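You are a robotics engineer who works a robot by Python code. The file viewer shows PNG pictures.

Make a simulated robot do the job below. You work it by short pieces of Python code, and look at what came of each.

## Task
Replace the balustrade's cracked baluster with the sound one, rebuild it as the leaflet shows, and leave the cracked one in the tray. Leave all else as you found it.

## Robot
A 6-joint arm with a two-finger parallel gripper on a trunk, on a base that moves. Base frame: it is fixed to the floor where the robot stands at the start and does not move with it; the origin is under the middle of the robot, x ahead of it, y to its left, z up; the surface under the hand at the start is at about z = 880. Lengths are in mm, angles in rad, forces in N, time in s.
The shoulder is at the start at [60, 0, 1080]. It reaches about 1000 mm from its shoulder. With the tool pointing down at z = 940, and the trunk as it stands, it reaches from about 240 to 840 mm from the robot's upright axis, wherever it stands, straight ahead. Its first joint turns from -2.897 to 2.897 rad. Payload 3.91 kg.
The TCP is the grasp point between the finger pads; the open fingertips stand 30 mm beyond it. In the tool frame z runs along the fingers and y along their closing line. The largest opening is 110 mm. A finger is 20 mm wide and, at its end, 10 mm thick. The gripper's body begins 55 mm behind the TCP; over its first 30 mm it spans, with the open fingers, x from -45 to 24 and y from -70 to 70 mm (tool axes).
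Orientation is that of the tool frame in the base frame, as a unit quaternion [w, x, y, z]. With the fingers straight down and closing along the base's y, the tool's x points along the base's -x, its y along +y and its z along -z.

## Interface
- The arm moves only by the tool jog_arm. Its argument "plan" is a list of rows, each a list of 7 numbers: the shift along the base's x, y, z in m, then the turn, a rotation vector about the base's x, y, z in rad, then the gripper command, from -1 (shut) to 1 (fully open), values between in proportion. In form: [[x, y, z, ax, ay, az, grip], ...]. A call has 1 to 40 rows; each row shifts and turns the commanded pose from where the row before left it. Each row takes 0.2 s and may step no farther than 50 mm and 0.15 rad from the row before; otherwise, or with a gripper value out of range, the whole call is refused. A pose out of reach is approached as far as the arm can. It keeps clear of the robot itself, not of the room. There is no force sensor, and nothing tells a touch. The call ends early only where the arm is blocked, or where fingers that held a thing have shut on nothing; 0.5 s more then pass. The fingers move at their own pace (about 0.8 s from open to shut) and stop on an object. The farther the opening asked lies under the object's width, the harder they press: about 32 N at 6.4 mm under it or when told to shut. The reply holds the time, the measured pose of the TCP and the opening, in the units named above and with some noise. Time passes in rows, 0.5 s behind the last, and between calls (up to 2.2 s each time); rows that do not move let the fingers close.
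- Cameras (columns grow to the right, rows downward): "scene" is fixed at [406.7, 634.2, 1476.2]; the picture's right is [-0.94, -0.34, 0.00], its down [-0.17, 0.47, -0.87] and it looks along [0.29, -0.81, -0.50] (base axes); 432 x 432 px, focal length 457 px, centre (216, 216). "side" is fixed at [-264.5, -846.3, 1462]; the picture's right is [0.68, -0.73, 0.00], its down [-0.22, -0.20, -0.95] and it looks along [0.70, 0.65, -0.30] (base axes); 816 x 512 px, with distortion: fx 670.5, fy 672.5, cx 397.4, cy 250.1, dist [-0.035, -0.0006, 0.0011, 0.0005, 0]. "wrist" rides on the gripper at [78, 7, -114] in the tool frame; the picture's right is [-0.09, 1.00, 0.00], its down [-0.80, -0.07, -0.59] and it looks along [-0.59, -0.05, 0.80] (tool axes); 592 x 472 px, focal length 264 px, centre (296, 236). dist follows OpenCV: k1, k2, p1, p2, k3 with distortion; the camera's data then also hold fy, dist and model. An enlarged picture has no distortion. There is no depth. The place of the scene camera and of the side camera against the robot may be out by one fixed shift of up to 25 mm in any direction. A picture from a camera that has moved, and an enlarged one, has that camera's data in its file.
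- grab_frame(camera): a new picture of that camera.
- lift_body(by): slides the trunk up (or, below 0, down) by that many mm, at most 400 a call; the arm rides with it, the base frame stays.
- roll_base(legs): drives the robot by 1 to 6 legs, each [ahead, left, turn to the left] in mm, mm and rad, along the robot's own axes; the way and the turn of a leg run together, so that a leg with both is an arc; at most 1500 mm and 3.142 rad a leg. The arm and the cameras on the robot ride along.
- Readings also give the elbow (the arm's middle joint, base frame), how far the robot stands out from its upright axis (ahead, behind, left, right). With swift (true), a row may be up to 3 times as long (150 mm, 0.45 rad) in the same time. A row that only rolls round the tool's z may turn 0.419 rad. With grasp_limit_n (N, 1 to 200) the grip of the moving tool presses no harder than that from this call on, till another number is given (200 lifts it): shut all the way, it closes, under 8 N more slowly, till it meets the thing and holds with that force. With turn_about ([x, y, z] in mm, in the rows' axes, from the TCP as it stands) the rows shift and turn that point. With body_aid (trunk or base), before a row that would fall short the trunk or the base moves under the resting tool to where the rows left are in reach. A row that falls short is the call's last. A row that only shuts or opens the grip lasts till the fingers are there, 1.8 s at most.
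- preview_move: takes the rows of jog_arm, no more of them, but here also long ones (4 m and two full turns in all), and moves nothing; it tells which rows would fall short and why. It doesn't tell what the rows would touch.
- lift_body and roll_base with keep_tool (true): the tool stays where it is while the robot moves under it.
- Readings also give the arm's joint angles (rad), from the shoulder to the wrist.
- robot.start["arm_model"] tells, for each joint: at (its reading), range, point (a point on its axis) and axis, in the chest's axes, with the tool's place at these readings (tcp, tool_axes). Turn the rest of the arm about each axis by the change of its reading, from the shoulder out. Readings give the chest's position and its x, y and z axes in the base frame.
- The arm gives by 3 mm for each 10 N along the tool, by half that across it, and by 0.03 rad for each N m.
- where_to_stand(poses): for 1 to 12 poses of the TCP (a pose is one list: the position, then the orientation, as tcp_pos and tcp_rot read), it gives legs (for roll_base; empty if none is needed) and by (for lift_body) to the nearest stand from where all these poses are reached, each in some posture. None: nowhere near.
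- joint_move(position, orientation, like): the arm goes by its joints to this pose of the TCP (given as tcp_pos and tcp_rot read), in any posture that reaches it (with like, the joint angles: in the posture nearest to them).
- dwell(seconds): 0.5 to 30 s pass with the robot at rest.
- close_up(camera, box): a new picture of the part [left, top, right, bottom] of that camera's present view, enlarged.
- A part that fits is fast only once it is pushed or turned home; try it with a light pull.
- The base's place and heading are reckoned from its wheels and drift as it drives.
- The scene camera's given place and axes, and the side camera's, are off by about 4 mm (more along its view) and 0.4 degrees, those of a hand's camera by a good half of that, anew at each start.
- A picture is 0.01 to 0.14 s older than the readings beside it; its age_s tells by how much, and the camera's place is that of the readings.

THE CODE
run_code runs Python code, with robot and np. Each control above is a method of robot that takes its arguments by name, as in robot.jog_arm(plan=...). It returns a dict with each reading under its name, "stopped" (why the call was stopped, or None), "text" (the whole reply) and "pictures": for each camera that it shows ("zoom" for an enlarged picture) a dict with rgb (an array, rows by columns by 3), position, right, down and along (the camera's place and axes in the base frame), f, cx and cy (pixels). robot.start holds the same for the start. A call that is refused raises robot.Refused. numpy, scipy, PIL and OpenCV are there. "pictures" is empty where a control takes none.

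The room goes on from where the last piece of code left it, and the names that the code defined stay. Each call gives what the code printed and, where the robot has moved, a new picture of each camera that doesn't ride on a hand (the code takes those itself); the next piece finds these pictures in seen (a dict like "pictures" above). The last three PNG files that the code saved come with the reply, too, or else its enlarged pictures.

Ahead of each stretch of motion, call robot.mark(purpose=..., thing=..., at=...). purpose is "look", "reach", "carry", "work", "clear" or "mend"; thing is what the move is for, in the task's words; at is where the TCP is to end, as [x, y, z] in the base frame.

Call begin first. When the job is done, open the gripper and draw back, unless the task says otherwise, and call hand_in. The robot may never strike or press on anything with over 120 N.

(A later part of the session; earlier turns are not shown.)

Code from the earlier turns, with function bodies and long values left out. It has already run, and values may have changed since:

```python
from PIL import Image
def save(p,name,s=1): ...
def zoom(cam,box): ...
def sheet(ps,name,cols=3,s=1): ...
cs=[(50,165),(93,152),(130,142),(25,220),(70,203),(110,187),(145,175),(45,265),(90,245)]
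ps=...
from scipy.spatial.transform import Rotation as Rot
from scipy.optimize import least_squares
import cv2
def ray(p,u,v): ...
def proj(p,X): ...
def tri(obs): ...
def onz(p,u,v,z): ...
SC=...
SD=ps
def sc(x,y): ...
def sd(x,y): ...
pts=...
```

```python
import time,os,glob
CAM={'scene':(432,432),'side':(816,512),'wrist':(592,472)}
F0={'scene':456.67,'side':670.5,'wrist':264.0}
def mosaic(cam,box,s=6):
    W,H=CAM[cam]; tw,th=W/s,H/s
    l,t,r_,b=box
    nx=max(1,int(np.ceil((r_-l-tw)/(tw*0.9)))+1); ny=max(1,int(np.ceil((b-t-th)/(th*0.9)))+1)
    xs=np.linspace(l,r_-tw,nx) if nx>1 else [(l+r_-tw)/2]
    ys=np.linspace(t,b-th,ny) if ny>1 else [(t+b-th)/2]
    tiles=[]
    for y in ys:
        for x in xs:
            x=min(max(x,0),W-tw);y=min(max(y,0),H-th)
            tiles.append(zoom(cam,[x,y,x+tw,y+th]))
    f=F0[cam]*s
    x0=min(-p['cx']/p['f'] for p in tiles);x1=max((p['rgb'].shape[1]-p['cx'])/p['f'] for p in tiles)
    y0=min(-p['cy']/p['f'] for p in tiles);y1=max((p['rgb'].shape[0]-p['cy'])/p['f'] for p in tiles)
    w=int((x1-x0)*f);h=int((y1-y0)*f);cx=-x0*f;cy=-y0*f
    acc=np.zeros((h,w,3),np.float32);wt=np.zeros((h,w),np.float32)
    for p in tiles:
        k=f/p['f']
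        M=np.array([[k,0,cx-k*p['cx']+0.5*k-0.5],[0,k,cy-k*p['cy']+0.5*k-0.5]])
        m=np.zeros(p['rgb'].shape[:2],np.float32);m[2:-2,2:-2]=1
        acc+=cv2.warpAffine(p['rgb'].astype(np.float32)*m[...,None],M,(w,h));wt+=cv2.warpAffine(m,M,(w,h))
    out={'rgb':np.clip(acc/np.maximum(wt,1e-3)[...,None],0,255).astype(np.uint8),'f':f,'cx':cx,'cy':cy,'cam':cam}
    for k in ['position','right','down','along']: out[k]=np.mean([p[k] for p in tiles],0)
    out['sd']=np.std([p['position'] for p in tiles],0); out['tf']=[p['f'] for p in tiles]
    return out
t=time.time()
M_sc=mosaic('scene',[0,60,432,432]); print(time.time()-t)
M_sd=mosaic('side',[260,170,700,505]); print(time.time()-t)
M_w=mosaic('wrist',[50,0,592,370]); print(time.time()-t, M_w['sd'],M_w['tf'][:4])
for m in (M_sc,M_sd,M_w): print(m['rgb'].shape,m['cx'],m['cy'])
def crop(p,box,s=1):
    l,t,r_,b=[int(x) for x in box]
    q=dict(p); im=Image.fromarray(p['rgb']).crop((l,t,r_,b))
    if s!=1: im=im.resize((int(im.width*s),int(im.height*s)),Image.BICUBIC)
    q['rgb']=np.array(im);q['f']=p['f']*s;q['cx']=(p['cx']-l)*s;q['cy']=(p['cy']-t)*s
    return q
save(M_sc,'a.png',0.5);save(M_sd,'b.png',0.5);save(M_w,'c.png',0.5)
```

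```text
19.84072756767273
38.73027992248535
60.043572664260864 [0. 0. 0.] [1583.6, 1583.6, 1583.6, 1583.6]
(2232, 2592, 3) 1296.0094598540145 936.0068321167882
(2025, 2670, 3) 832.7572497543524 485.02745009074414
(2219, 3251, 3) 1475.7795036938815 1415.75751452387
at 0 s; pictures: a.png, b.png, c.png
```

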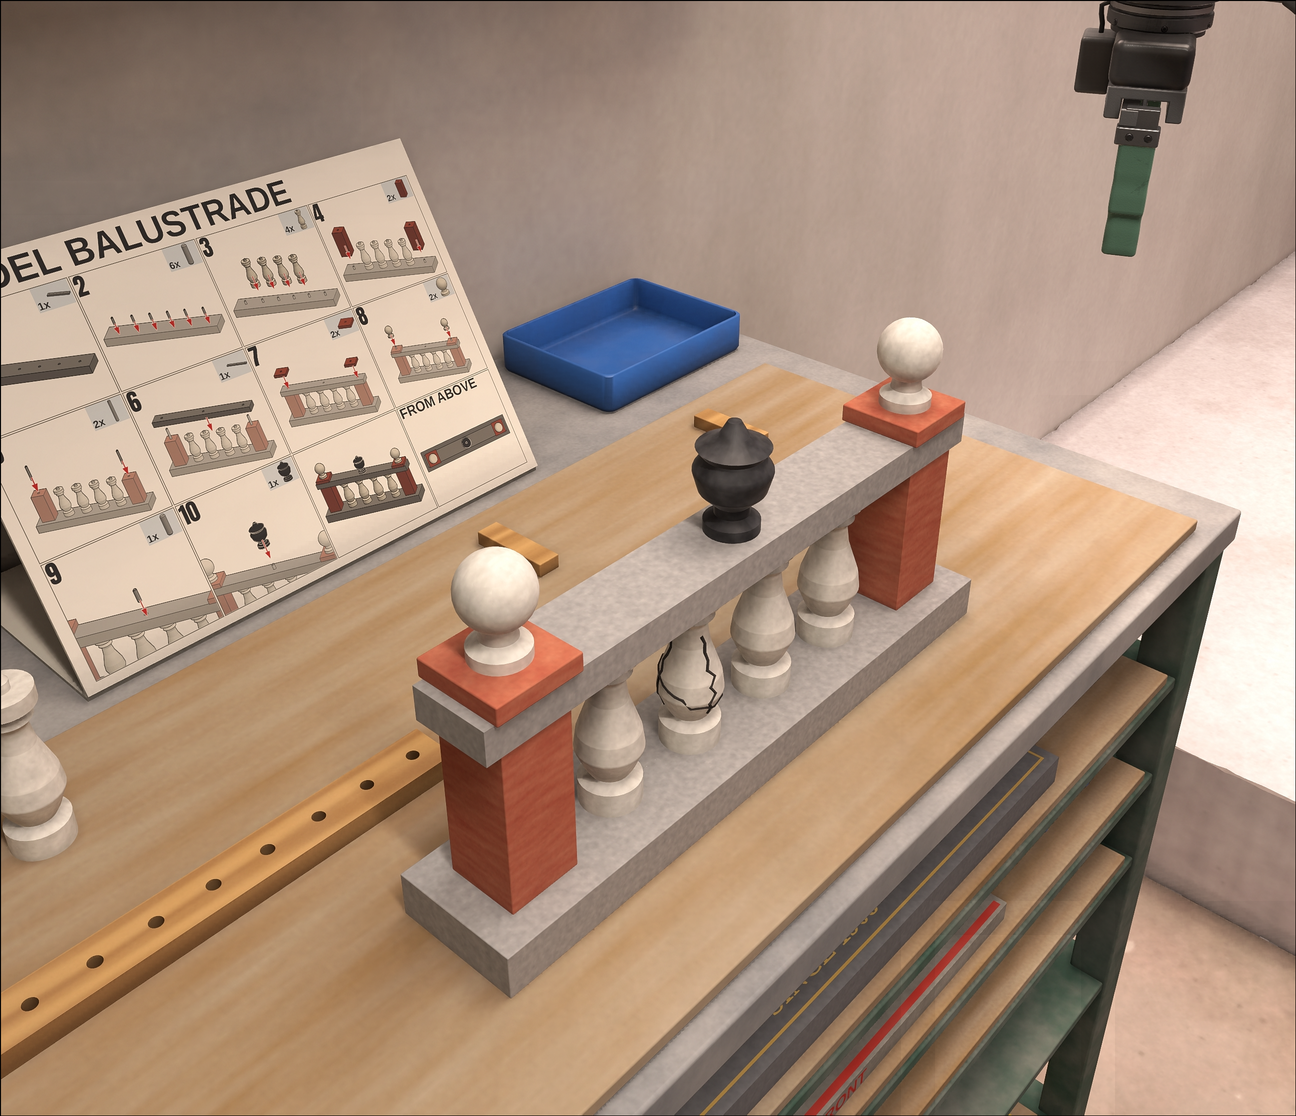

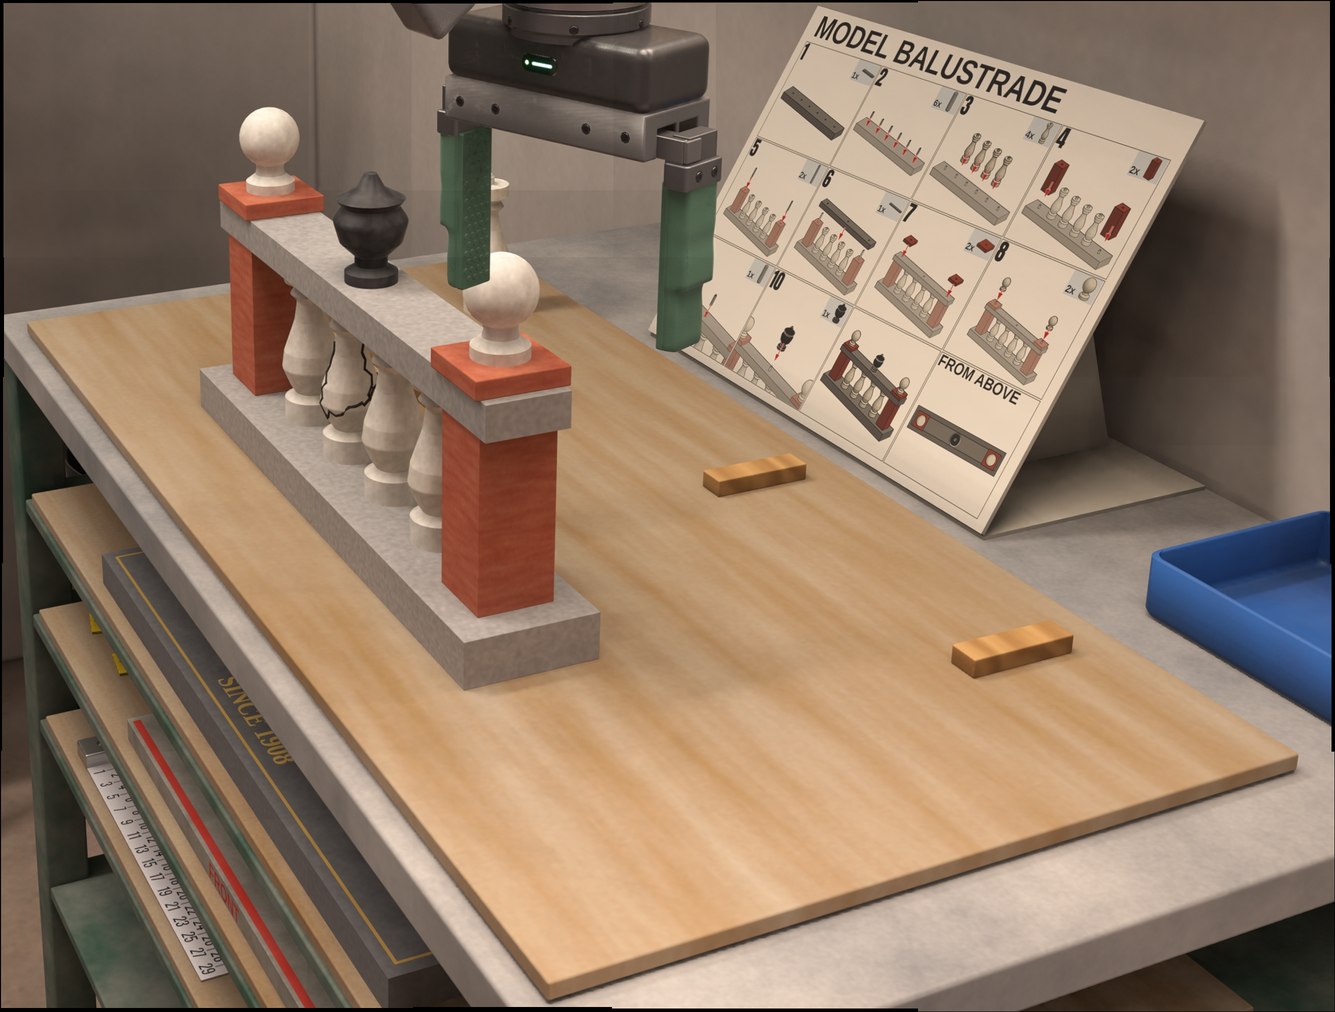

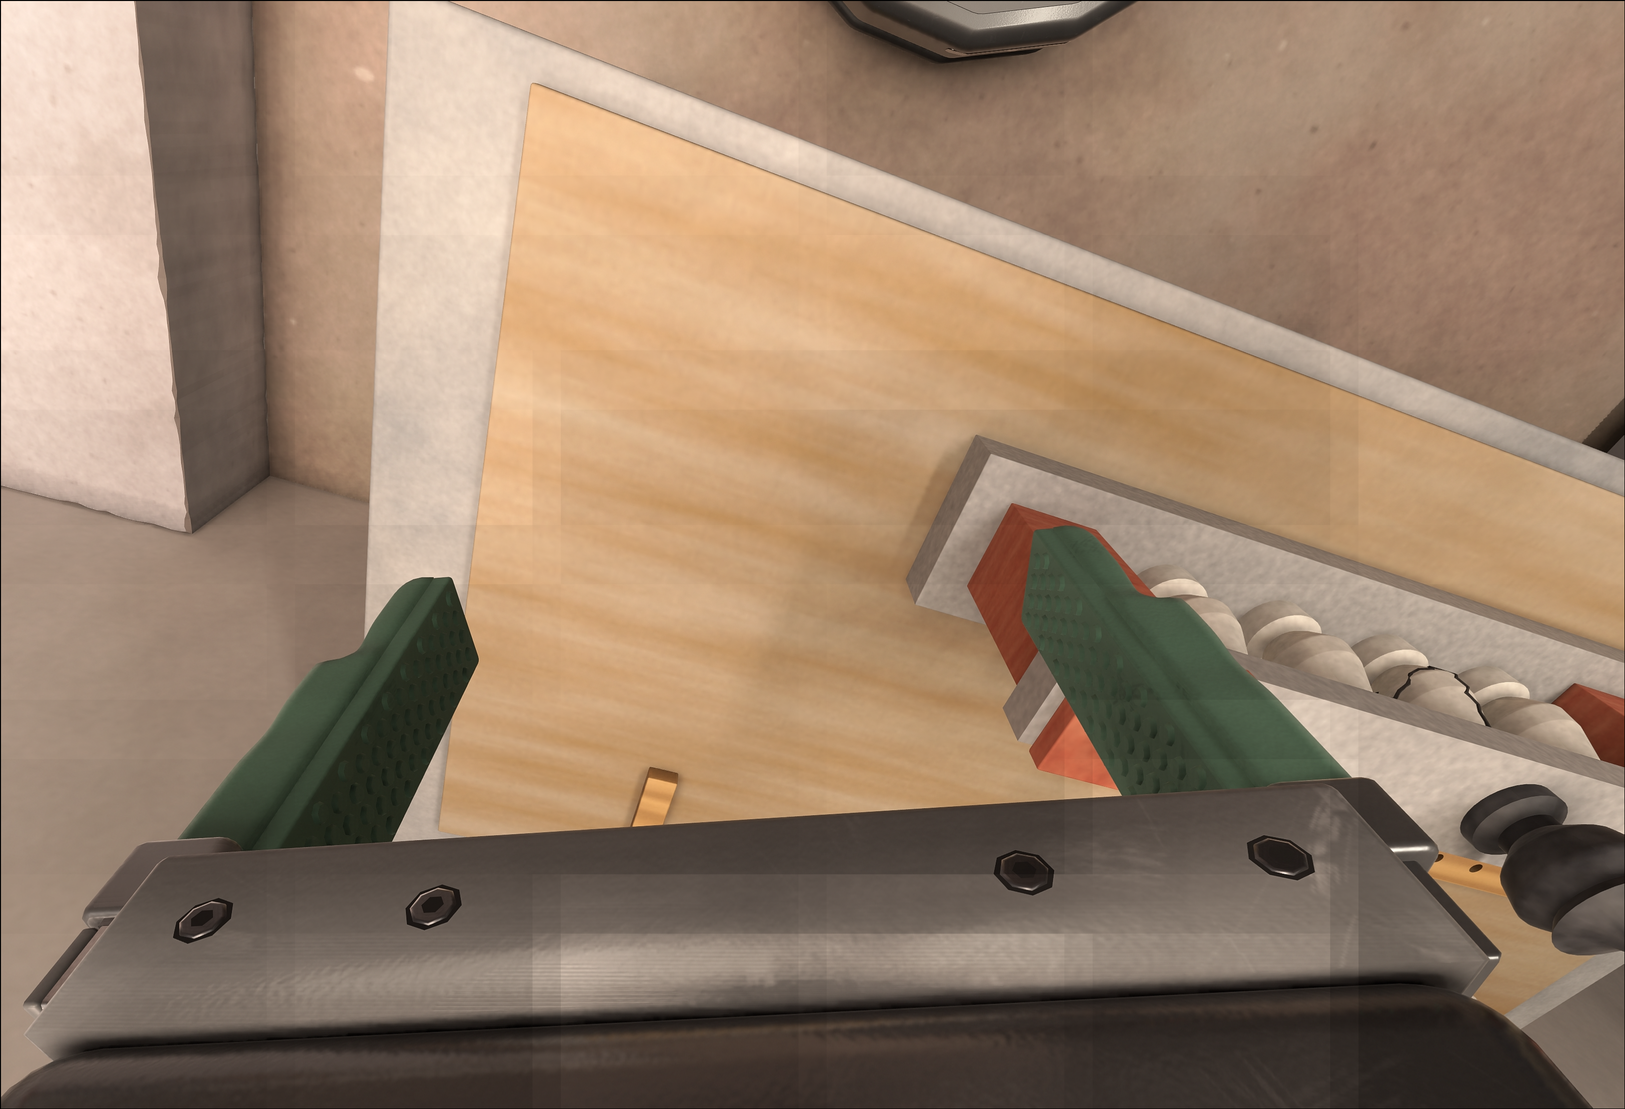

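```python
def Rq(q): return Rot.from_quat([q[1],q[2],q[3],q[0]]).as_matrix()
def camR(p):
    R=np.stack([p['right'],p['down'],p['along']],1);U,_,Vt=np.linalg.svd(R);return U@Vt
T0=np.array(robot.start['tcp_pos']);R0=Rq(robot.start['tcp_rot'])
print(R0.T@(M_w['position']-T0)); print((R0.T@camR(M_w)*100))
P=dict(x0=589,y0=-3.5,th=-0.385,zb=888,Lp=215,Wp=40,zp=918,up=178.5,wp=22,zr0=1036,Lr=210,Wr=25,zr1=1058,wc=28,zc=1070,zball=1108.5,rball=21,
       sc0=0,sc1=0,sc2=0,sc3=0,sc4=0,sc5=0,sd0=0,sd1=0,sd2=0,sd3=0,sd4=0,sd5=0,w0=0,w1=0,w2=0,w3=0,w4=0,w5=0,s0=0,s1=0,s2=0,
       bu0=-450,bu1=450,bv0=-90,bv1=320,bth=0,b1u=-70,b2u=-330,bav0=230,bav1=300,baw=10,baz=900)
def mw(P,u,v,z):
    c,s=np.cos(P['th']),np.sin(P['th'])
    return np.array([P['x0']+v*c-u*s,P['y0']+v*s+u*c,z])
def wm(P,X):
    c,s=np.cos(P['th']),np.sin(P['th']);dx,dy=X[0]-P['x0'],X[1]-P['y0']
    return np.array([-dx*s+dy*c,dx*c+dy*s,X[2]])
def cor(p,P):
    q=dict(p);R=camR(p);k={'scene':'sc','side':'sd','wrist':'w'}[p['cam']]
    d=np.array([P[k+str(i)] for i in range(6)],float)
    pos=np.array(p['position'])+R@d[:3]
    if k!='w': pos=pos+np.array([P['s0'],P['s1'],P['s2']])
    R=R@Rot.from_rotvec(d[3:]*1e-3).as_matrix()
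    q['position']=pos;q['right'],q['down'],q['along']=R.T
    return q
def ptsobs(P):
    g=lambda *a:mw(P,*a); p=type('o',(),P)
    tl=lambda x,y,z:T0+R0@np.array([x,y,z])
    O=[(M_sc,[(g(p.Lp,-p.Wp,p.zb),512,997),(g(p.Lp,-p.Wp,p.zp),509,959),(g(p.Lp,p.Wp,p.zp),401,876),(g(p.Lp,p.Wp,p.zb),405,913),(g(-p.Lp,-p.Wp,p.zp),970.5,581),(g(-p.Lp,-p.Wp,p.zb),967,613),
      (g(p.up+p.wp,-p.wp,p.zp),513.5,914),(g(p.up+p.wp,p.wp,p.zp),452,868),(g(p.up-p.wp,-p.wp,p.zp),577.5,863),(g(-p.up+p.wp,-p.wp,p.zp),896,610),(g(-p.up-p.wp,-p.wp,p.zp),933,581),
      (g(p.Lr,-p.Wr,p.zr1),485,733),(g(p.Lr,p.Wr,p.zr1),413,686),(g(p.Lr,-p.Wr,p.zr0),487,767),(g(p.Lr,p.Wr,p.zr0),416,719),
      (g(p.up+p.wc,-p.wc,p.zc),497,710),(g(p.up+p.wc,p.wc,p.zc),417,660),(g(p.up-p.wc,-p.wc,p.zc),583,652),(g(-p.up+p.wc,-p.wc,p.zc),918,433.5),(g(-p.up+p.wc,p.wc,p.zc),843.5,405),(g(-p.up-p.wc,-p.wc,p.zc),965.5,402),
      (g(p.up,0,p.zball),495.5,590.5),(g(-p.up,0,p.zball),910,350.5),
      (g(p.bu0,p.bv0,p.zb),1197,520),(g(p.bu0,p.bv1,p.zb),770,364),(g(p.b1u+p.baw,p.bav1,p.baz),478,531),(g(p.b1u-p.baw,p.bav0,p.baz),558,555),(g(p.b2u+p.baw,p.bav1,p.baz),694,418),
      (tl(-10,55,30),1101,251),(tl(10,65,30),1133,256)][:-2]),
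     (M_sd,[(g(-p.Lp,-p.Wp,p.zb),465,689.5),(g(-p.Lp,-p.Wp,p.zp),464,642),(g(-p.Lp,p.Wp,p.zp),600.5,612),(g(-p.Lp,p.Wp,p.zb),599,658),(g(p.Lp,-p.Wp,p.zp),200,369),(g(p.Lp,-p.Wp,p.zb),202,404),
      (g(-p.up-p.wp,-p.wp,p.zp),478,617),(g(-p.up-p.wp,p.wp,p.zp),553,600.5),(g(-p.up+p.wp,-p.wp,p.zp),441.5,581),(g(p.up-p.wp,-p.wp,p.zp),256,396),(g(p.up+p.wp,-p.wp,p.zp),233,374),
      (g(-p.Lr,-p.Wr,p.zr1),485,403),(g(-p.Lr,p.Wr,p.zr1),571.5,390),(g(-p.Lr,-p.Wr,p.zr0),485,443),(g(-p.Lr,p.Wr,p.zr0),570.5,428),
      (g(-p.up-p.wc,-p.wc,p.zc),476,382),(g(-p.up-p.wc,p.wc,p.zc),571,366),(g(-p.up+p.wc,-p.wc,p.zc),431,346),(g(p.up+p.wc,-p.wc,p.zc),219,184),(g(p.up-p.wc,-p.wc,p.zc),246.5,205),(g(p.up-p.wc,p.wc,p.zc),323.5,196),
      (g(p.up,0,p.zball),269.5,137),(g(-p.up,0,p.zball),501.5,289.5),
      (g(p.bu0,p.bv0,p.zb),550,986),(g(p.bu0,p.bv1,p.zb),1299,757),(g(p.bu1,p.bv0,p.zb),27,323),(g(p.b1u-p.baw,p.bav1,p.baz),806,463),(g(p.b1u+p.baw,p.bav0,p.baz),703,471),(g(p.b1u-p.baw,p.bav0,p.zb),719,497),
      (g(p.b2u-p.baw,p.bav1,p.baz),1074,634),(g(p.b2u+p.baw,p.bav0,p.baz),952,645),(g(p.b2u-p.baw,p.bav0,p.zb),973,678),
      (tl(-10,55,30),490,281),(tl(10,55,30),462,290)]),
     (M_w,[(g(-p.Lp,-p.Wp,p.zb),976,435),(g(-p.Lp,-p.Wp,p.zp),990,453),(g(-p.Lp,p.Wp,p.zp),916,604),(g(-p.Lp,p.Wp,p.zb),906,580),(g(-p.up-p.wp,-p.wp,p.zp),1012,503),(g(-p.up-p.wp,p.wp,p.zp),967.5,586),
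      (g(p.up-p.wp,-p.wp,p.zp),1574,684),(g(-p.Lr,p.Wr,p.zr0),1003,708),(g(-p.Lr,p.Wr,p.zr1),1017,740),(g(-p.up-p.wc,p.wc,p.zc),1038,769),
      (g(p.bu0,p.bv0,p.zb),531,82),(g(p.bu0,p.bv1,p.zb),439,831),(g(p.b2u-p.baw,p.bav0,p.zb),649,767),(g(p.b2u+p.baw,p.bav0,p.zb),678,772),
      (tl(10,-55,30),452,576),(tl(-10,-55,30),480,660),(tl(10,55,30),1034,529),(tl(-10,55,30),1022,619)])]
    return O
PRI={**{f'{k}{i}':(4 if i<2 else 6) for k in('sc','sd') for i in range(3)},**{f'{k}{i}':6 for k in('sc','sd') for i in range(3,6)},**{f'w{i}':2.2 for i in range(3)},**{f'w{i}':3.5 for i in range(3,6)},'s0':15,'s1':15,'s2':15}
keys=list(P)
def res(x):
    Q=dict(zip(keys,x));r=[]
    for m,o in ptsobs(Q):
        c=cor(m,Q);r.append(((proj(c,np.array([a[0] for a in o]))/2-np.array([a[1:] for a in o]))/0.8).ravel())
    r.append([Q[k]/s for k,s in PRI.items()])
    return np.concatenate(r)
s=least_squares(res,[P[k] for k in keys],loss='soft_l1',x_scale='jac')
P=dict(zip(keys,s.x));sdv=np.sqrt(np.diag(np.linalg.pinv(s.jac.T@s.jac)))
print({k:(round(float(v),3),round(float(e),2)) for (k,v),e in zip(P.items(),sdv)});print(s.fun)
```

```text
[  75.67    6.4  -115.05]
[[ -8.72 -80.24 -59.04]
 [ 99.62  -7.11  -5.05]
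 [ -0.14 -59.26  80.55]]
code6:56: RuntimeWarning: invalid value encountered in sqrt
  P=dict(zip(keys,s.x));sdv=np.sqrt(np.diag(np.linalg.pinv(s.jac.T@s.jac)))
{'x0': (573.655, 1.65), 'y0': (0.299, 1.65), 'th': (-0.391, 0.0), 'zb': (895.676, 1.95), 'Lp': (222.003, 1.2), 'Wp': (41.631, 0.28), 'zp': (925.116, 1.74), 'up': (177.73, 0.98), 'wp': (23.376, 0.18), 'zr0': (1033.817, 1.17), 'Lr': (212.233, 1.19), 'Wr': (25.637, 0.22), 'zr1': (1054.88, 1.1), 'wc': (28.283, 0.19), 'zc': (1066.506, 1.0), 'zball': (1104.643, 0.83), 'rball': (298.678, 0.0), 'sc0': (1.995, 4.33), 'sc1': (-2.017, 3.61), 'sc2': (1.806, 4.76), 'sc3': (2.443, 1.5), 'sc4': (2.277, 2.32), 'sc5': (4.939, 1.55), 'sd0': (-1.622, 3.82), 'sd1': (0.628, 3.28), 'sd2': (13.166, 8.66), 'sd3': (-5.223, 1.26), 'sd4': (-1.64, 2.35), 'sd5': (-0.259, 1.27), 'w0': (-0.776, 0.28), 'w1': (-2.663, 0.43), 'w2': (6.844, 0.27), 'w3': (3.45, 1.86), 'w4': (-0.065, 1.65), 'w5': (-0.56, 1.94), 's0': (-10.675, 4.27), 's1': (7.424, 5.22), 's2': (-2.01, 3.42), 'bu0': (-454.42, 2.38), 'bu1': (450.437, 4.15), 'bv0': (-113.015, 0.64), 'bv1': (318.709, 2.19), 'bth': (396.649, nan), 'b1u': (-59.084, 0.63), 'b2u': (-315.788, 1.72), 'bav0': (217.018, 1.31), 'bav1': (285.941, 1.71), 'baw': (9.362, 0.31), 'baz': (906.924, 1.97)}
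[-1.37  1.44 -1.55 -1.   -0.19 -2.92  1.12 -0.39  0.76 -2.49 -0.75  0.02 -0.11  0.69  1.74  1.12 -0.21  1.05  0.04  1.23 -0.19  0.97 -0.75 -0.3  -0.16 -0.57
  0.27  0.51  0.85  0.49 -0.21 -1.2   0.33 -2.36  0.31  0.56  0.07 -0.4  -0.19  0.68 -0.37  0.38  0.45 -0.11 -0.25  0.1   0.71 -0.48 -4.28 -0.78  0.04  1.45
  0.53  0.18  0.21 -2.24 -1.23  1.22  0.5  -0.25 -0.04 -1.1   0.02  0.78 -0.14 -1.38 -0.98  1.86 -0.11  1.16  0.44  0.95  0.37  1.08 -0.67 -0.18  0.31 -0.41
  0.75  3.5   0.51  0.86  0.24 -0.07  0.62 -0.96  0.05 -0.17  0.23 -0.33 -0.23  1.44 -0.41  0.39 -0.62  0.36  0.16 -0.52 -0.1  -0.36 -0.6   0.25 -0.99 -4.3
 -0.61 -3.61  1.77 -0.95  0.7   0.55  0.48 -0.67 -1.33 -0.16 -0.1   0.59  0.81 -0.54  0.09  0.47  0.45 -1.66 -0.56 -0.04  0.13 -0.22  1.84  1.98 -0.56  1.08
 -0.1  -1.11  0.09  0.23 -0.08 -0.25 -0.03 -0.43 -0.02  0.18  1.02  0.64 -0.15 -0.12 -1.56 -0.04 -2.81 -1.22  2.   -0.73  0.17  1.06  0.04 -2.88  1.19  1.45
 -0.06 -3.06 -1.69  1.98  0.5  -0.5   0.3  -0.41  0.16  2.19  0.41  0.38  0.82 -0.87 -0.27 -0.04 -0.35 -1.21  3.11  0.99 -0.02 -0.16 -0.71  0.49 -0.13]
at 0 s; pictures: none, as the robot has not moved
```

```python
from scipy.ndimage import map_coordinates, gaussian_filter
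P.pop('bth',None);P['rball']=21.0
def Rz(a): return Rot.from_rotvec([0,0,a]).as_matrix()
# boxes: (centre, R, half) with local axes x=v,y=u
def boxes(P):
    p=type('o',(),P);R=Rz(p.th)
    def B(u0,u1,v0,v1,z0,z1): return (mw(P,(u0+u1)/2,(v0+v1)/2,(z0+z1)/2),R,np.array([v1-v0,u1-u0,z1-z0])/2)
    return {'plinth':B(-p.Lp,p.Lp,-p.Wp,p.Wp,p.zb,p.zp),
     'postL':B(p.up-p.wp,p.up+p.wp,-p.wp,p.wp,p.zp,p.zr0),'postR':B(-p.up-p.wp,-p.up+p.wp,-p.wp,p.wp,p.zp,p.zr0),
     'rail':B(-p.Lr,p.Lr,-p.Wr,p.Wr,p.zr0,p.zr1),
     'capL':B(p.up-p.wc,p.up+p.wc,-p.wc,p.wc,p.zr1,p.zc),'capR':B(-p.up-p.wc,-p.up+p.wc,-p.wc,p.wc,p.zr1,p.zc),
     'bat1':B(p.b1u-p.baw,p.b1u+p.baw,p.bav0,p.bav1,p.zb,p.baz),'bat2':B(p.b2u-p.baw,p.b2u+p.baw,p.bav0,p.bav1,p.zb,p.baz),
     'board':B(p.bu0,p.bu1,p.bv0,p.bv1,p.zb-8,p.zb)}
def box_samples(half,step=6,top_only=False):
    S=[];Tn=[]
    for a in range(3):
        b,c=[i for i in range(3) if i!=a]
        n=int(min(40,max(2,2*half[a]/step)))
        for sb in(-1,1):
            for sc_ in(-1,1):
                for t in (np.arange(n)+0.5)/n*1.8-0.9:
                    s=np.zeros(3);s[a]=t;s[b]=sb;s[c]=sc_
                    if top_only and s[2]!=1: continue
                    S.append(s);Tn.append(np.eye(3)[a])
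    return np.array(S),np.array(Tn)
def hidden(o,X,occ,shrink=0.3):
    h=np.zeros(len(X),bool)
    for c,R,hf in occ:
        oo=R.T@(o-c);d=(X-o)@R;hf=hf-shrink
        with np.errstate(divide='ignore',invalid='ignore'):
            t1=(-hf-oo)/d;t2=(hf-oo)/d
        tn=np.minimum(t1,t2).max(1);tf=np.maximum(t1,t2).min(1)
        h|=(tn<tf)&(tn<1)&(tf>0)
    return h
def find_edges(c,X,Tn,rng=6,minS=4):
    if 'g' not in c: c['g']=cv2.GaussianBlur(c['rgb'].astype(np.float32),(0,0),0.8)
    g=c['g'];a=proj(c,X);t=proj(c,X+Tn*0.1)-a;t/=np.linalg.norm(t,axis=1)[:,None]+1e-12;n=np.stack([-t[:,1],t[:,0]],1)
    ks=np.arange(-rng-1,rng+1.01,0.5);js=np.arange(-2,3)
    pts=a[:,None,None]+ks[None,:,None,None]*n[:,None,None]+js[None,None,:,None]*t[:,None,None]-0.5
    pr=np.stack([map_coordinates(g[...,k],[pts[...,1],pts[...,0]],order=1,mode='nearest') for k in range(3)],-1).mean(2)
    G=np.linalg.norm(pr[:,2:]-pr[:,:-2],axis=-1);kk=ks[1:-1]
    i=(G*np.exp(-0.5*(kk/(rng*1.0))**2))[:,1:-1].argmax(1)+1;ar=np.arange(len(X))
    for _ in range(2):
        i=np.clip(i+(G[ar,i+1]>G[ar,i])*1-(G[ar,i-1]>G[ar,i])*1,1,len(kk)-2)
    y0,y1,y2=G[ar,i-1],G[ar,i],G[ar,i+1]
    off=kk[i]+0.5*np.clip(0.5*(y0-y2)/np.minimum(y0-2*y1+y2,-1e-6),-1,1)
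    H,W=g.shape[:2];m=rng+4
    ok=(y1>minS)&(y1>=y0)&(y1>=y2)&(a[:,0]>m)&(a[:,0]<W-m)&(a[:,1]>m)&(a[:,1]<H-m)&((X-c['position'])@c['along']>10)&(pr.sum(-1).min(1)>3)
    return a+off[:,None]*n,n,ok
def grip_occ(T,R,w):
    o=[(T+R@np.array([-10,0,-100]),R,np.array([38,76,47]))]
    for s in(-1,1): o.append((T+R@np.array([0,s*(w/2+9),-12]),R,np.array([13,12,46])))
    return o
def round_occ(P,names):
    R=Rz(P['th']);o=[]
    for i,u in enumerate([98,33,-33,-98]):
        if f'bal{i}' in names: o.append((mw(P,u,0,(P['zp']+P['zr0'])/2),R,np.array([22,22,55])))
    if 'ballL' in names:o.append((mw(P,P['up'],0,P['zc']+30),R,np.array([20,20,30])))
    if 'ballR' in names:o.append((mw(P,-P['up'],0,P['zc']+30),R,np.array([20,20,30])))
    if 'urn' in names:o.append((mw(P,0,0,P['zr1']+35),R,np.array([22,22,35])))
    return o
ALL=['plinth','postL','postR','rail','capL','capR','bat1','bat2','board','bal0','bal1','bal2','bal3','ballL','ballR','urn']
def measure(c,P,names,extra=[],rng=6):
    B=boxes(P);occ=[B[k] for k in names if k in B]+round_occ(P,names)+extra;out={}
    for k in names:
        if k not in B: continue
        ce,R,hf=B[k];S,Tn=box_samples(hf,top_only=(k=='board'));X=ce+(S*hf)@R.T
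        m,n,ok=find_edges(c,X,Tn@R.T,rng);ok&=~hidden(c['position'],X,occ)
        if ok.any(): out[k]=(S[ok],m[ok],n[ok])
    return out
def edge_res(c,B,meas):
    r=[]
    for k,(S,m,n) in meas.items():
        ce,R,hf=B[k];r.append(((proj(c,ce+(S*hf)@R.T)-m)*n).sum(1)*(0.3 if k=='board' else 1))
    return np.concatenate(r)
def draw(c,meas,B):
    im=c['rgb'].copy()
    for k,(S,m,n) in meas.items():
        ce,R,hf=B[k];a=proj(c,ce+(S*hf)@R.T);e=np.abs(((a-m)*n).sum(1))
        for q,ee in zip(m,e): cv2.circle(im,(int(q[0]),int(q[1])),3,(0,255,0) if ee<0.7 else (255,255,0) if ee<1.5 else (255,0,255),-1)
    return im
keys=list(P);pics0=[M_sc,M_sd,M_w]
for m in pics0: m['g']=cv2.GaussianBlur(m['rgb'].astype(np.float32),(0,0),0.8)
for it,rng in enumerate([8,4,3]):
    ms0=[measure(cor(m,P),P,ALL,grip_occ(T0,R0,110),rng) for m in pics0]
    def res(x):
        Q=dict(zip(keys,x));B=boxes(Q)
        return np.concatenate([edge_res(cor(m,Q),B,me)/0.5 for m,me in zip(pics0,ms0)]+[[Q[k]/s for k,s in PRI.items()],[Q['rball']-21]])
    s=least_squares(res,[P[k] for k in keys],loss='soft_l1',x_scale='jac',max_nfev=40);P=dict(zip(keys,s.x))
    print(len(s.fun),np.median(np.abs(s.fun))*0.5)
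print({k:round(float(v),3) for k,v in P.items()})
B=boxes(P)
Image.fromarray(draw(cor(M_sc,P),ms0[0],B)[600:2050,750:2050]).save('a.png')
Image.fromarray(draw(cor(M_sd,P),ms0[1],B)[100:1420,350:1700]).save('b.png')
```

```text
1434 0.20493187571243224
1434 0.18151641452926587
1436 0.1752867729823473
{'x0': 574.943, 'y0': 3.123, 'th': -0.39, 'zb': 897.261, 'Lp': 224.374, 'Wp': 42.414, 'zp': 926.716, 'up': 179.496, 'wp': 23.729, 'zr0': 1036.844, 'Lr': 214.491, 'Wr': 25.985, 'zr1': 1058.689, 'wc': 28.629, 'zc': 1069.932, 'zball': -3313956.724, 'rball': 21.0, 'sc0': 0.716, 'sc1': -1.51, 'sc2': -3.985, 'sc3': 0.858, 'sc4': 1.354, 'sc5': 4.547, 'sd0': -0.063, 'sd1': 1.624, 'sd2': 2.031, 'sd3': -5.526, 'sd4': -1.838, 'sd5': -0.451, 'w0': -0.164, 'w1': 0.118, 'w2': 0.189, 'w3': 3.576, 'w4': -3.094, 'w5': -1.596, 's0': -11.071, 's1': 10.069, 's2': 3.945, 'bu0': -459.466, 'bu1': 456.946, 'bv0': -115.217, 'bv1': 322.667, 'b1u': -59.718, 'b2u': -318.954, 'bav0': 219.571, 'bav1': 288.853, 'baw': 9.826, 'baz': 908.534}
at 0 s; pictures: a.png, b.png
```

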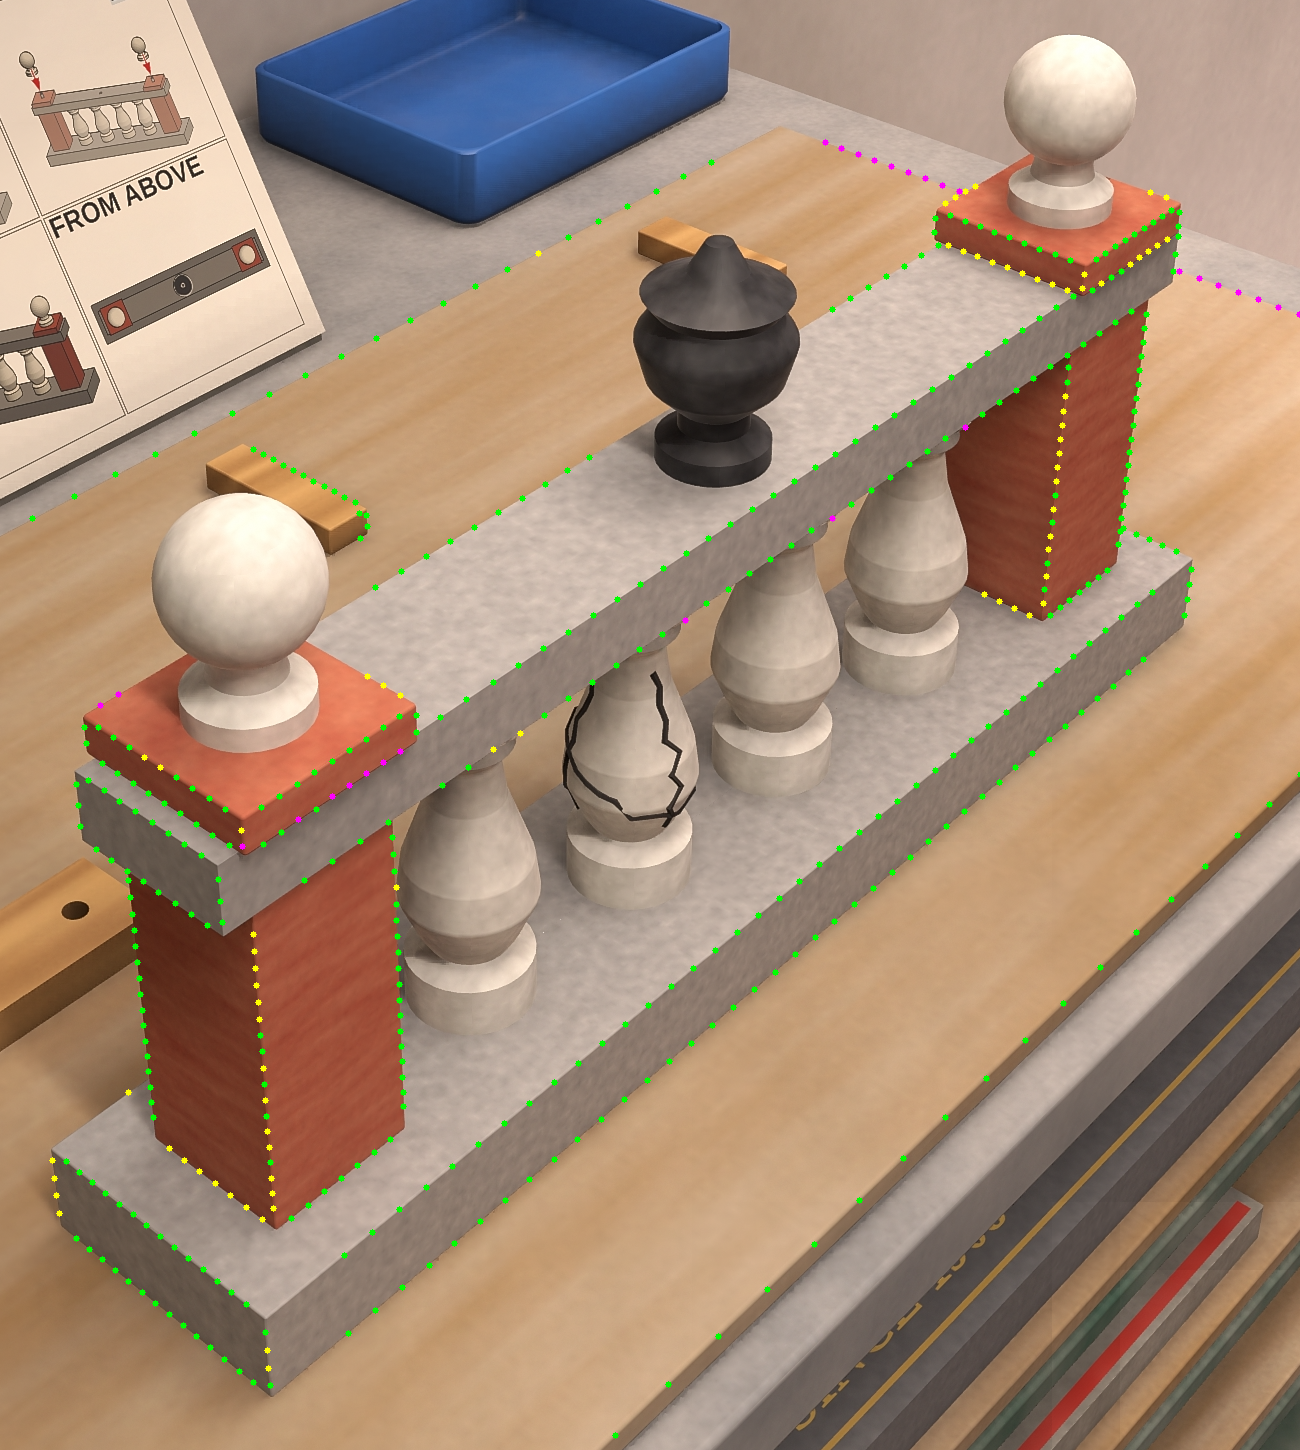

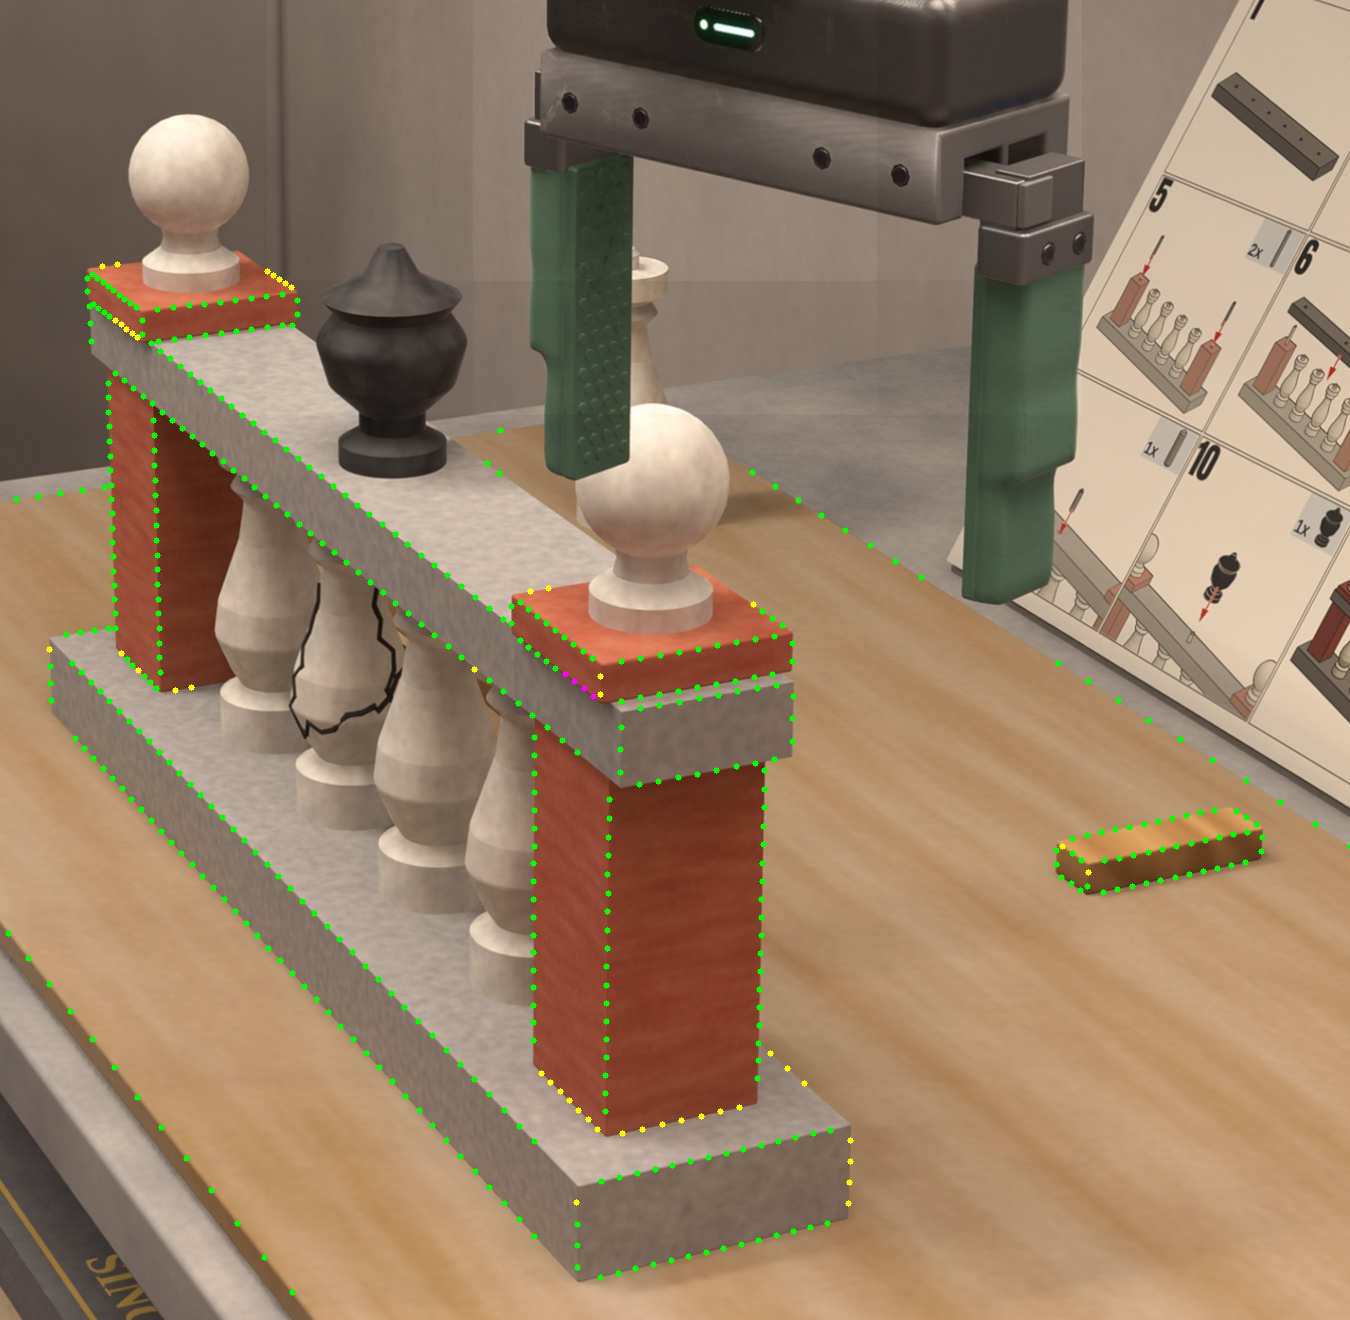

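```python
P['zball']=1108.3
def line(im,c,A,B_,col=(255,0,255)):
    a,b=proj(c,np.array([A,B_]));cv2.line(im,tuple(np.round((a-0.5)*16).astype(int)),tuple(np.round((b-0.5)*16).astype(int)),col,1,cv2.LINE_AA,4)
def draw_fing(c,T,R,w):
    im=c['rgb'].copy()
    for s in(-1,1):
        q=[T+R@np.array(v) for v in [(10,s*w/2,-50),(10,s*w/2,30),(-10,s*w/2,30),(-10,s*w/2,-50),(10,s*w/2,-50)]]
        for a,b in zip(q,q[1:]): line(im,c,a,b)
        q=[T+R@np.array(v) for v in [(10,s*w/2,30),(10,s*(w/2+10),30),(-10,s*(w/2+10),30),(-10,s*w/2,30)]]
        for a,b in zip(q,q[1:]): line(im,c,a,b,(0,255,255))
    line(im,c,T+R@np.array([24,-70,-55]),T+R@np.array([24,70,-55]),(255,255,0))
    return im
L=[crop(cor(M_sc,P),[2100,200,2450,550],1.8),crop(cor(M_sd,P),[820,200,1240,620],1.5),crop(cor(M_sd,P),[1150,300,1570,720],1.5),crop(cor(M_w,P),[400,1100,1030,1730]),crop(cor(M_w,P),[2000,1000,2630,1630])]
sheet([draw_fing(c,T0,R0,110) for c in L],'a.png')
cw,cs_,cd=cor(M_w,P),cor(M_sc,P),cor(M_sd,P)
for a,b in zip([(203,920),(434,907),(1024.5,872.5),(1281,857.5)],[(900,175),(822,158),(641,118),(570,102.5)]):
    X,e=tri([(cw,a[0]*2,a[1]*2),(cd,b[0]+350,b[1]+100)]);print(R0.T@(X-T0),e)
print('bracket',wm(P,tri([(cor({**robot.start['pictures']['scene'],'cam':'scene'},P),194,34),(cor({**robot.start['pictures']['side'],'cam':'side'},P),505,106)])[0]))
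```

```text
[ 23.21 -46.23 -68.82] [0.46, 0.46]
[ 22.76 -25.38 -68.57] [0.37, 0.37]
[ 21.41  26.32 -67.85] [0.03, 0.03]
[ 20.93  47.93 -67.6 ] [0.29, 0.29]
bracket [ -90.69  197.2  1352.53]
at 0 s; pictures: a.png
```

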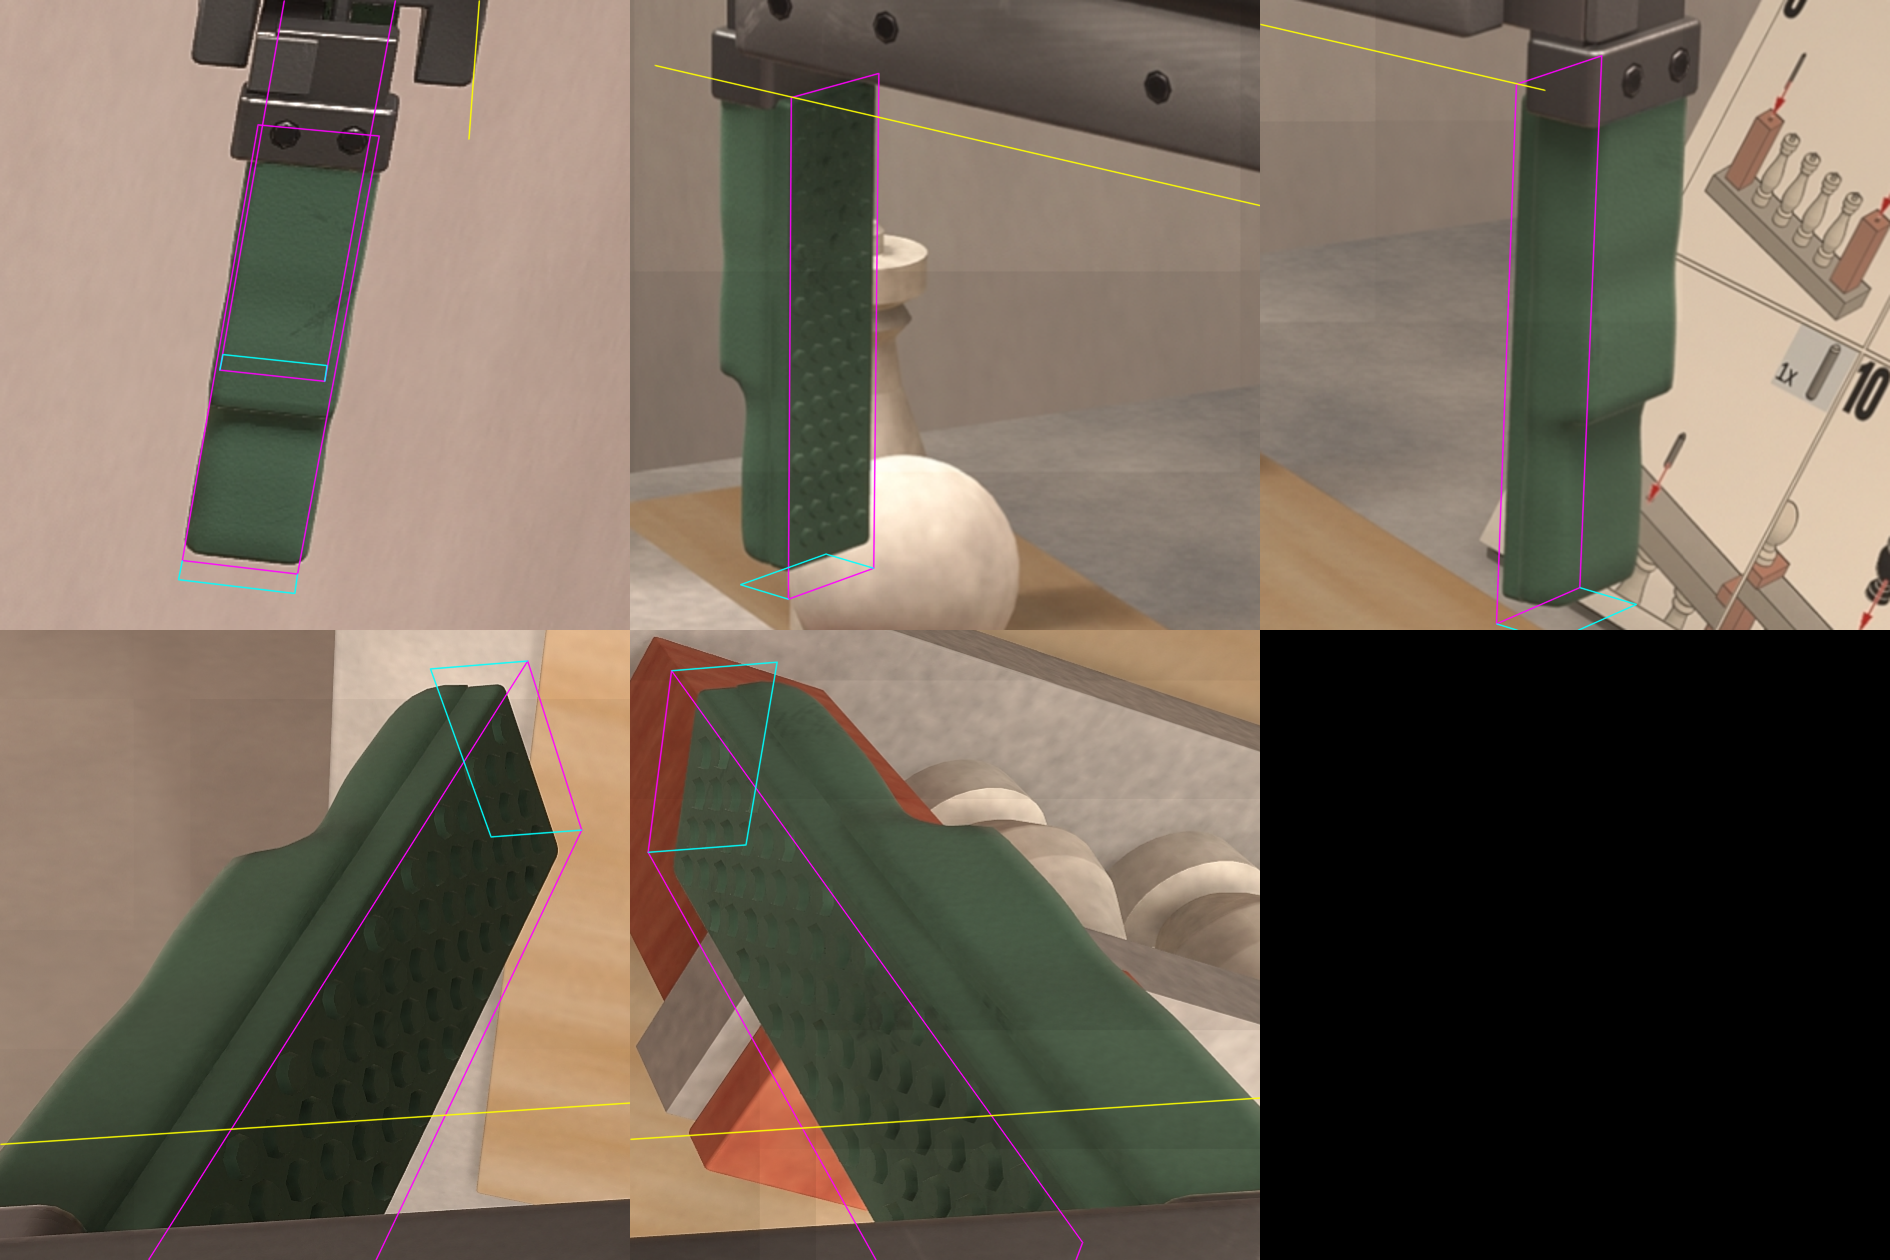

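```python
P.update(sx=24.,sy1=26.,sy2=47.,sz=-62.,fz=30.,fy=0.,fx=10.)
P['w2']=6.5;P['w1']=-2.6;P['w0']=-0.7
for k in ['zb','zp','zr0','zr1','zc','zball','baz','s2']: P[k]-=6.5
# finger edge observations, read from the crops above: (crop, tool point fn, tool direction, pixel)
FE=[(3,(10,-1,0),'z',(440,790)),(3,(-10,-1,0),'z',(471,1032)),(3,(-10,-1,0),'z',(385,1214)),(3,(0,-1,30),'x',(531,767)),
    (4,(-10,1,0),'z',(145,1050-630)),(4,(0,1,30),'x',(57,785-630))]
def fing_samples(w):
    S=[];Tn=[]
    for s in(-1,1):
        for z in np.linspace(-15,26,14):
            S.append((-1,s,z));Tn.append((0,0,1))
        for x in np.linspace(-0.7,0.7,8):
            S.append((x,s,30));Tn.append((1,0,0))
    return np.array(S,float),np.array(Tn,float)
def fing_X(S,P,w): return np.stack([S[:,0]*P['fx'],S[:,1]*(w/2+P['fy']),S[:,2]+P['fz']-30],1)
def meas_fing(c,P,T,R,w,rng,sel=None):
    S,Tn=fing_samples(w)
    m,n,ok=find_edges(c,T+fing_X(S,P,w)@R.T,Tn@R.T,rng,8)
    if sel is not None: ok&=sel(S)
    return S[ok],m[ok],n[ok]
scr_w=np.array([(203,920),(434,907),(1024.5,872.5),(1281,857.5)])*2;scr_d=np.array([(900,175),(822,158),(641,118),(570,102.5)])+[350,100]
def screws(P): return np.array([[P['sx'],y,P['sz']] for y in(-P['sy2'],-P['sy1'],P['sy1'],P['sy2'])])
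PRI['w2']=4
FIX=['rball','zball']
def fit(P,resf,free,nfev=40):
    s=least_squares(lambda x:resf({**P,**dict(zip(free,x))}),[P[k] for k in free],loss='soft_l1',x_scale='jac',max_nfev=nfev)
    return {**P,**dict(zip(free,s.x))},s
def pri(Q): return np.array([Q[k]/s for k,s in PRI.items()]+[(Q['fz']-30)/0.1,Q['fy']/0.3,(Q['fx']-10)/0.2,(Q['sx']-24)/0.7])
fm=None
for it in range(3):
    def res(Q):
        B=boxes(Q)
        r=[edge_res(cor(m,Q),B,me)/1.0 for m,me in zip(pics0,ms0)]+[pri(Q)]
        X=T0+screws(Q)@R0.T
        r+=[(proj(cor(M_w,Q),X)-scr_w).ravel()/2,(proj(cor(M_sd,Q),X)-scr_d).ravel()/1]
        if fm:
            for m,(S,mm,n) in zip([M_w,M_sd],fm): r.append(((proj(cor(m,Q),T0+fing_X(S,Q,110)@R0.T)-mm)*n).sum(1)/1.5)
        else:
            r.append((proj(cor(M_w,Q),T0+np.array([(10,-55,30),(-10,-55,30),(10,55,30),(-10,55,30)])@R0.T)-2*np.array([(452,576),(480,660),(1034,529),(1022,619)])).ravel()/3)
        return np.concatenate(r)
    P,s=fit(P,res,[k for k in P if k not in FIX])
    fm=[meas_fing(cor(M_w,P),P,T0,R0,110,8),meas_fing(cor(M_sd,P),P,T0,R0,110,8,lambda S:S[:,1]>0)]
print({k:round(float(v),3) for k,v in P.items()});print(s.fun[-110:])
L=[crop(cor(M_sc,P),[2100,200,2450,550],1.8),crop(cor(M_sd,P),[820,200,1240,620],1.5),crop(cor(M_sd,P),[1150,300,1570,720],1.5),crop(cor(M_w,P),[400,1100,1030,1730]),crop(cor(M_w,P),[2000,1000,2630,1630])]
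sheet([draw_fing(c,T0,R0,110) for c in L],'a.png',s=0.7)
zs=zoom('side',[380,0,816,273]);zs['cam']='side';save(zs,'b.png',1.5)
```

```text
{'x0': 574.808, 'y0': 2.565, 'th': -0.39, 'zb': 893.423, 'Lp': 223.715, 'Wp': 42.278, 'zp': 922.86, 'up': 178.973, 'wp': 23.671, 'zr0': 1032.747, 'Lr': 213.869, 'Wr': 25.941, 'zr1': 1054.567, 'wc': 28.566, 'zc': 1065.782, 'zball': 1101.8, 'rball': 21.0, 'sc0': 1.613, 'sc1': -1.481, 'sc2': -2.152, 'sc3': 0.613, 'sc4': 0.532, 'sc5': 4.301, 'sd0': -0.173, 'sd1': 1.272, 'sd2': 4.985, 'sd3': -5.864, 'sd4': -2.016, 'sd5': -0.75, 'w0': -0.553, 'w1': -2.538, 'w2': 5.467, 'w3': 3.498, 'w4': -0.98, 'w5': -1.265, 's0': -11.042, 's1': 9.335, 's2': -0.19, 'bu0': -457.896, 'bu1': 455.508, 'bv0': -114.825, 'bv1': 322.003, 'b1u': -59.539, 'b2u': -318.069, 'bav0': 219.16, 'bav1': 288.311, 'baw': 9.794, 'baz': 904.686, 'sx': 22.739, 'sy1': 25.148, 'sy2': 45.86, 'sz': -63.996, 'fz': 29.996, 'fy': 0.643, 'fx': 9.957}
[-0.7  -0.71 -0.69  0.4  -0.37 -0.36 -0.04  0.32  0.83  0.1   0.09  0.72 -0.98 -0.34 -0.12 -0.25 -1.15  1.37  1.   -0.28 -0.36 -0.74  0.62 -0.01 -0.04  2.14
 -0.21 -1.8   0.44  0.32 -0.18 -0.16 -0.31 -0.2  -0.06 -0.22  0.92 -0.2  -0.12 -0.5  -0.85 -0.29 -0.76 -0.32 -0.29 -0.27 -0.16 -0.08 -0.1  -0.12 -0.02  0.02
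 -0.01  0.06  0.13  0.11  0.21  0.23  0.02  0.04  0.03  0.07  0.11  0.06  0.1   0.11  0.28  0.03 -0.02 -0.03 -0.12 -0.22 -0.08 -0.1  -0.22 -0.3  -0.3   0.06
 -0.   -0.21  0.12  0.16  0.17  0.02  0.05  0.08 -0.01 -0.03  0.26  0.29  0.25  0.06  0.05  0.06  0.06  0.13 -0.14 -0.02  0.06 -0.04 -0.04 -0.07  0.01  0.01
  0.03  0.01  0.02 -0.05 -0.04 -0.07]
at 0 s; pictures: a.png, b.png
```

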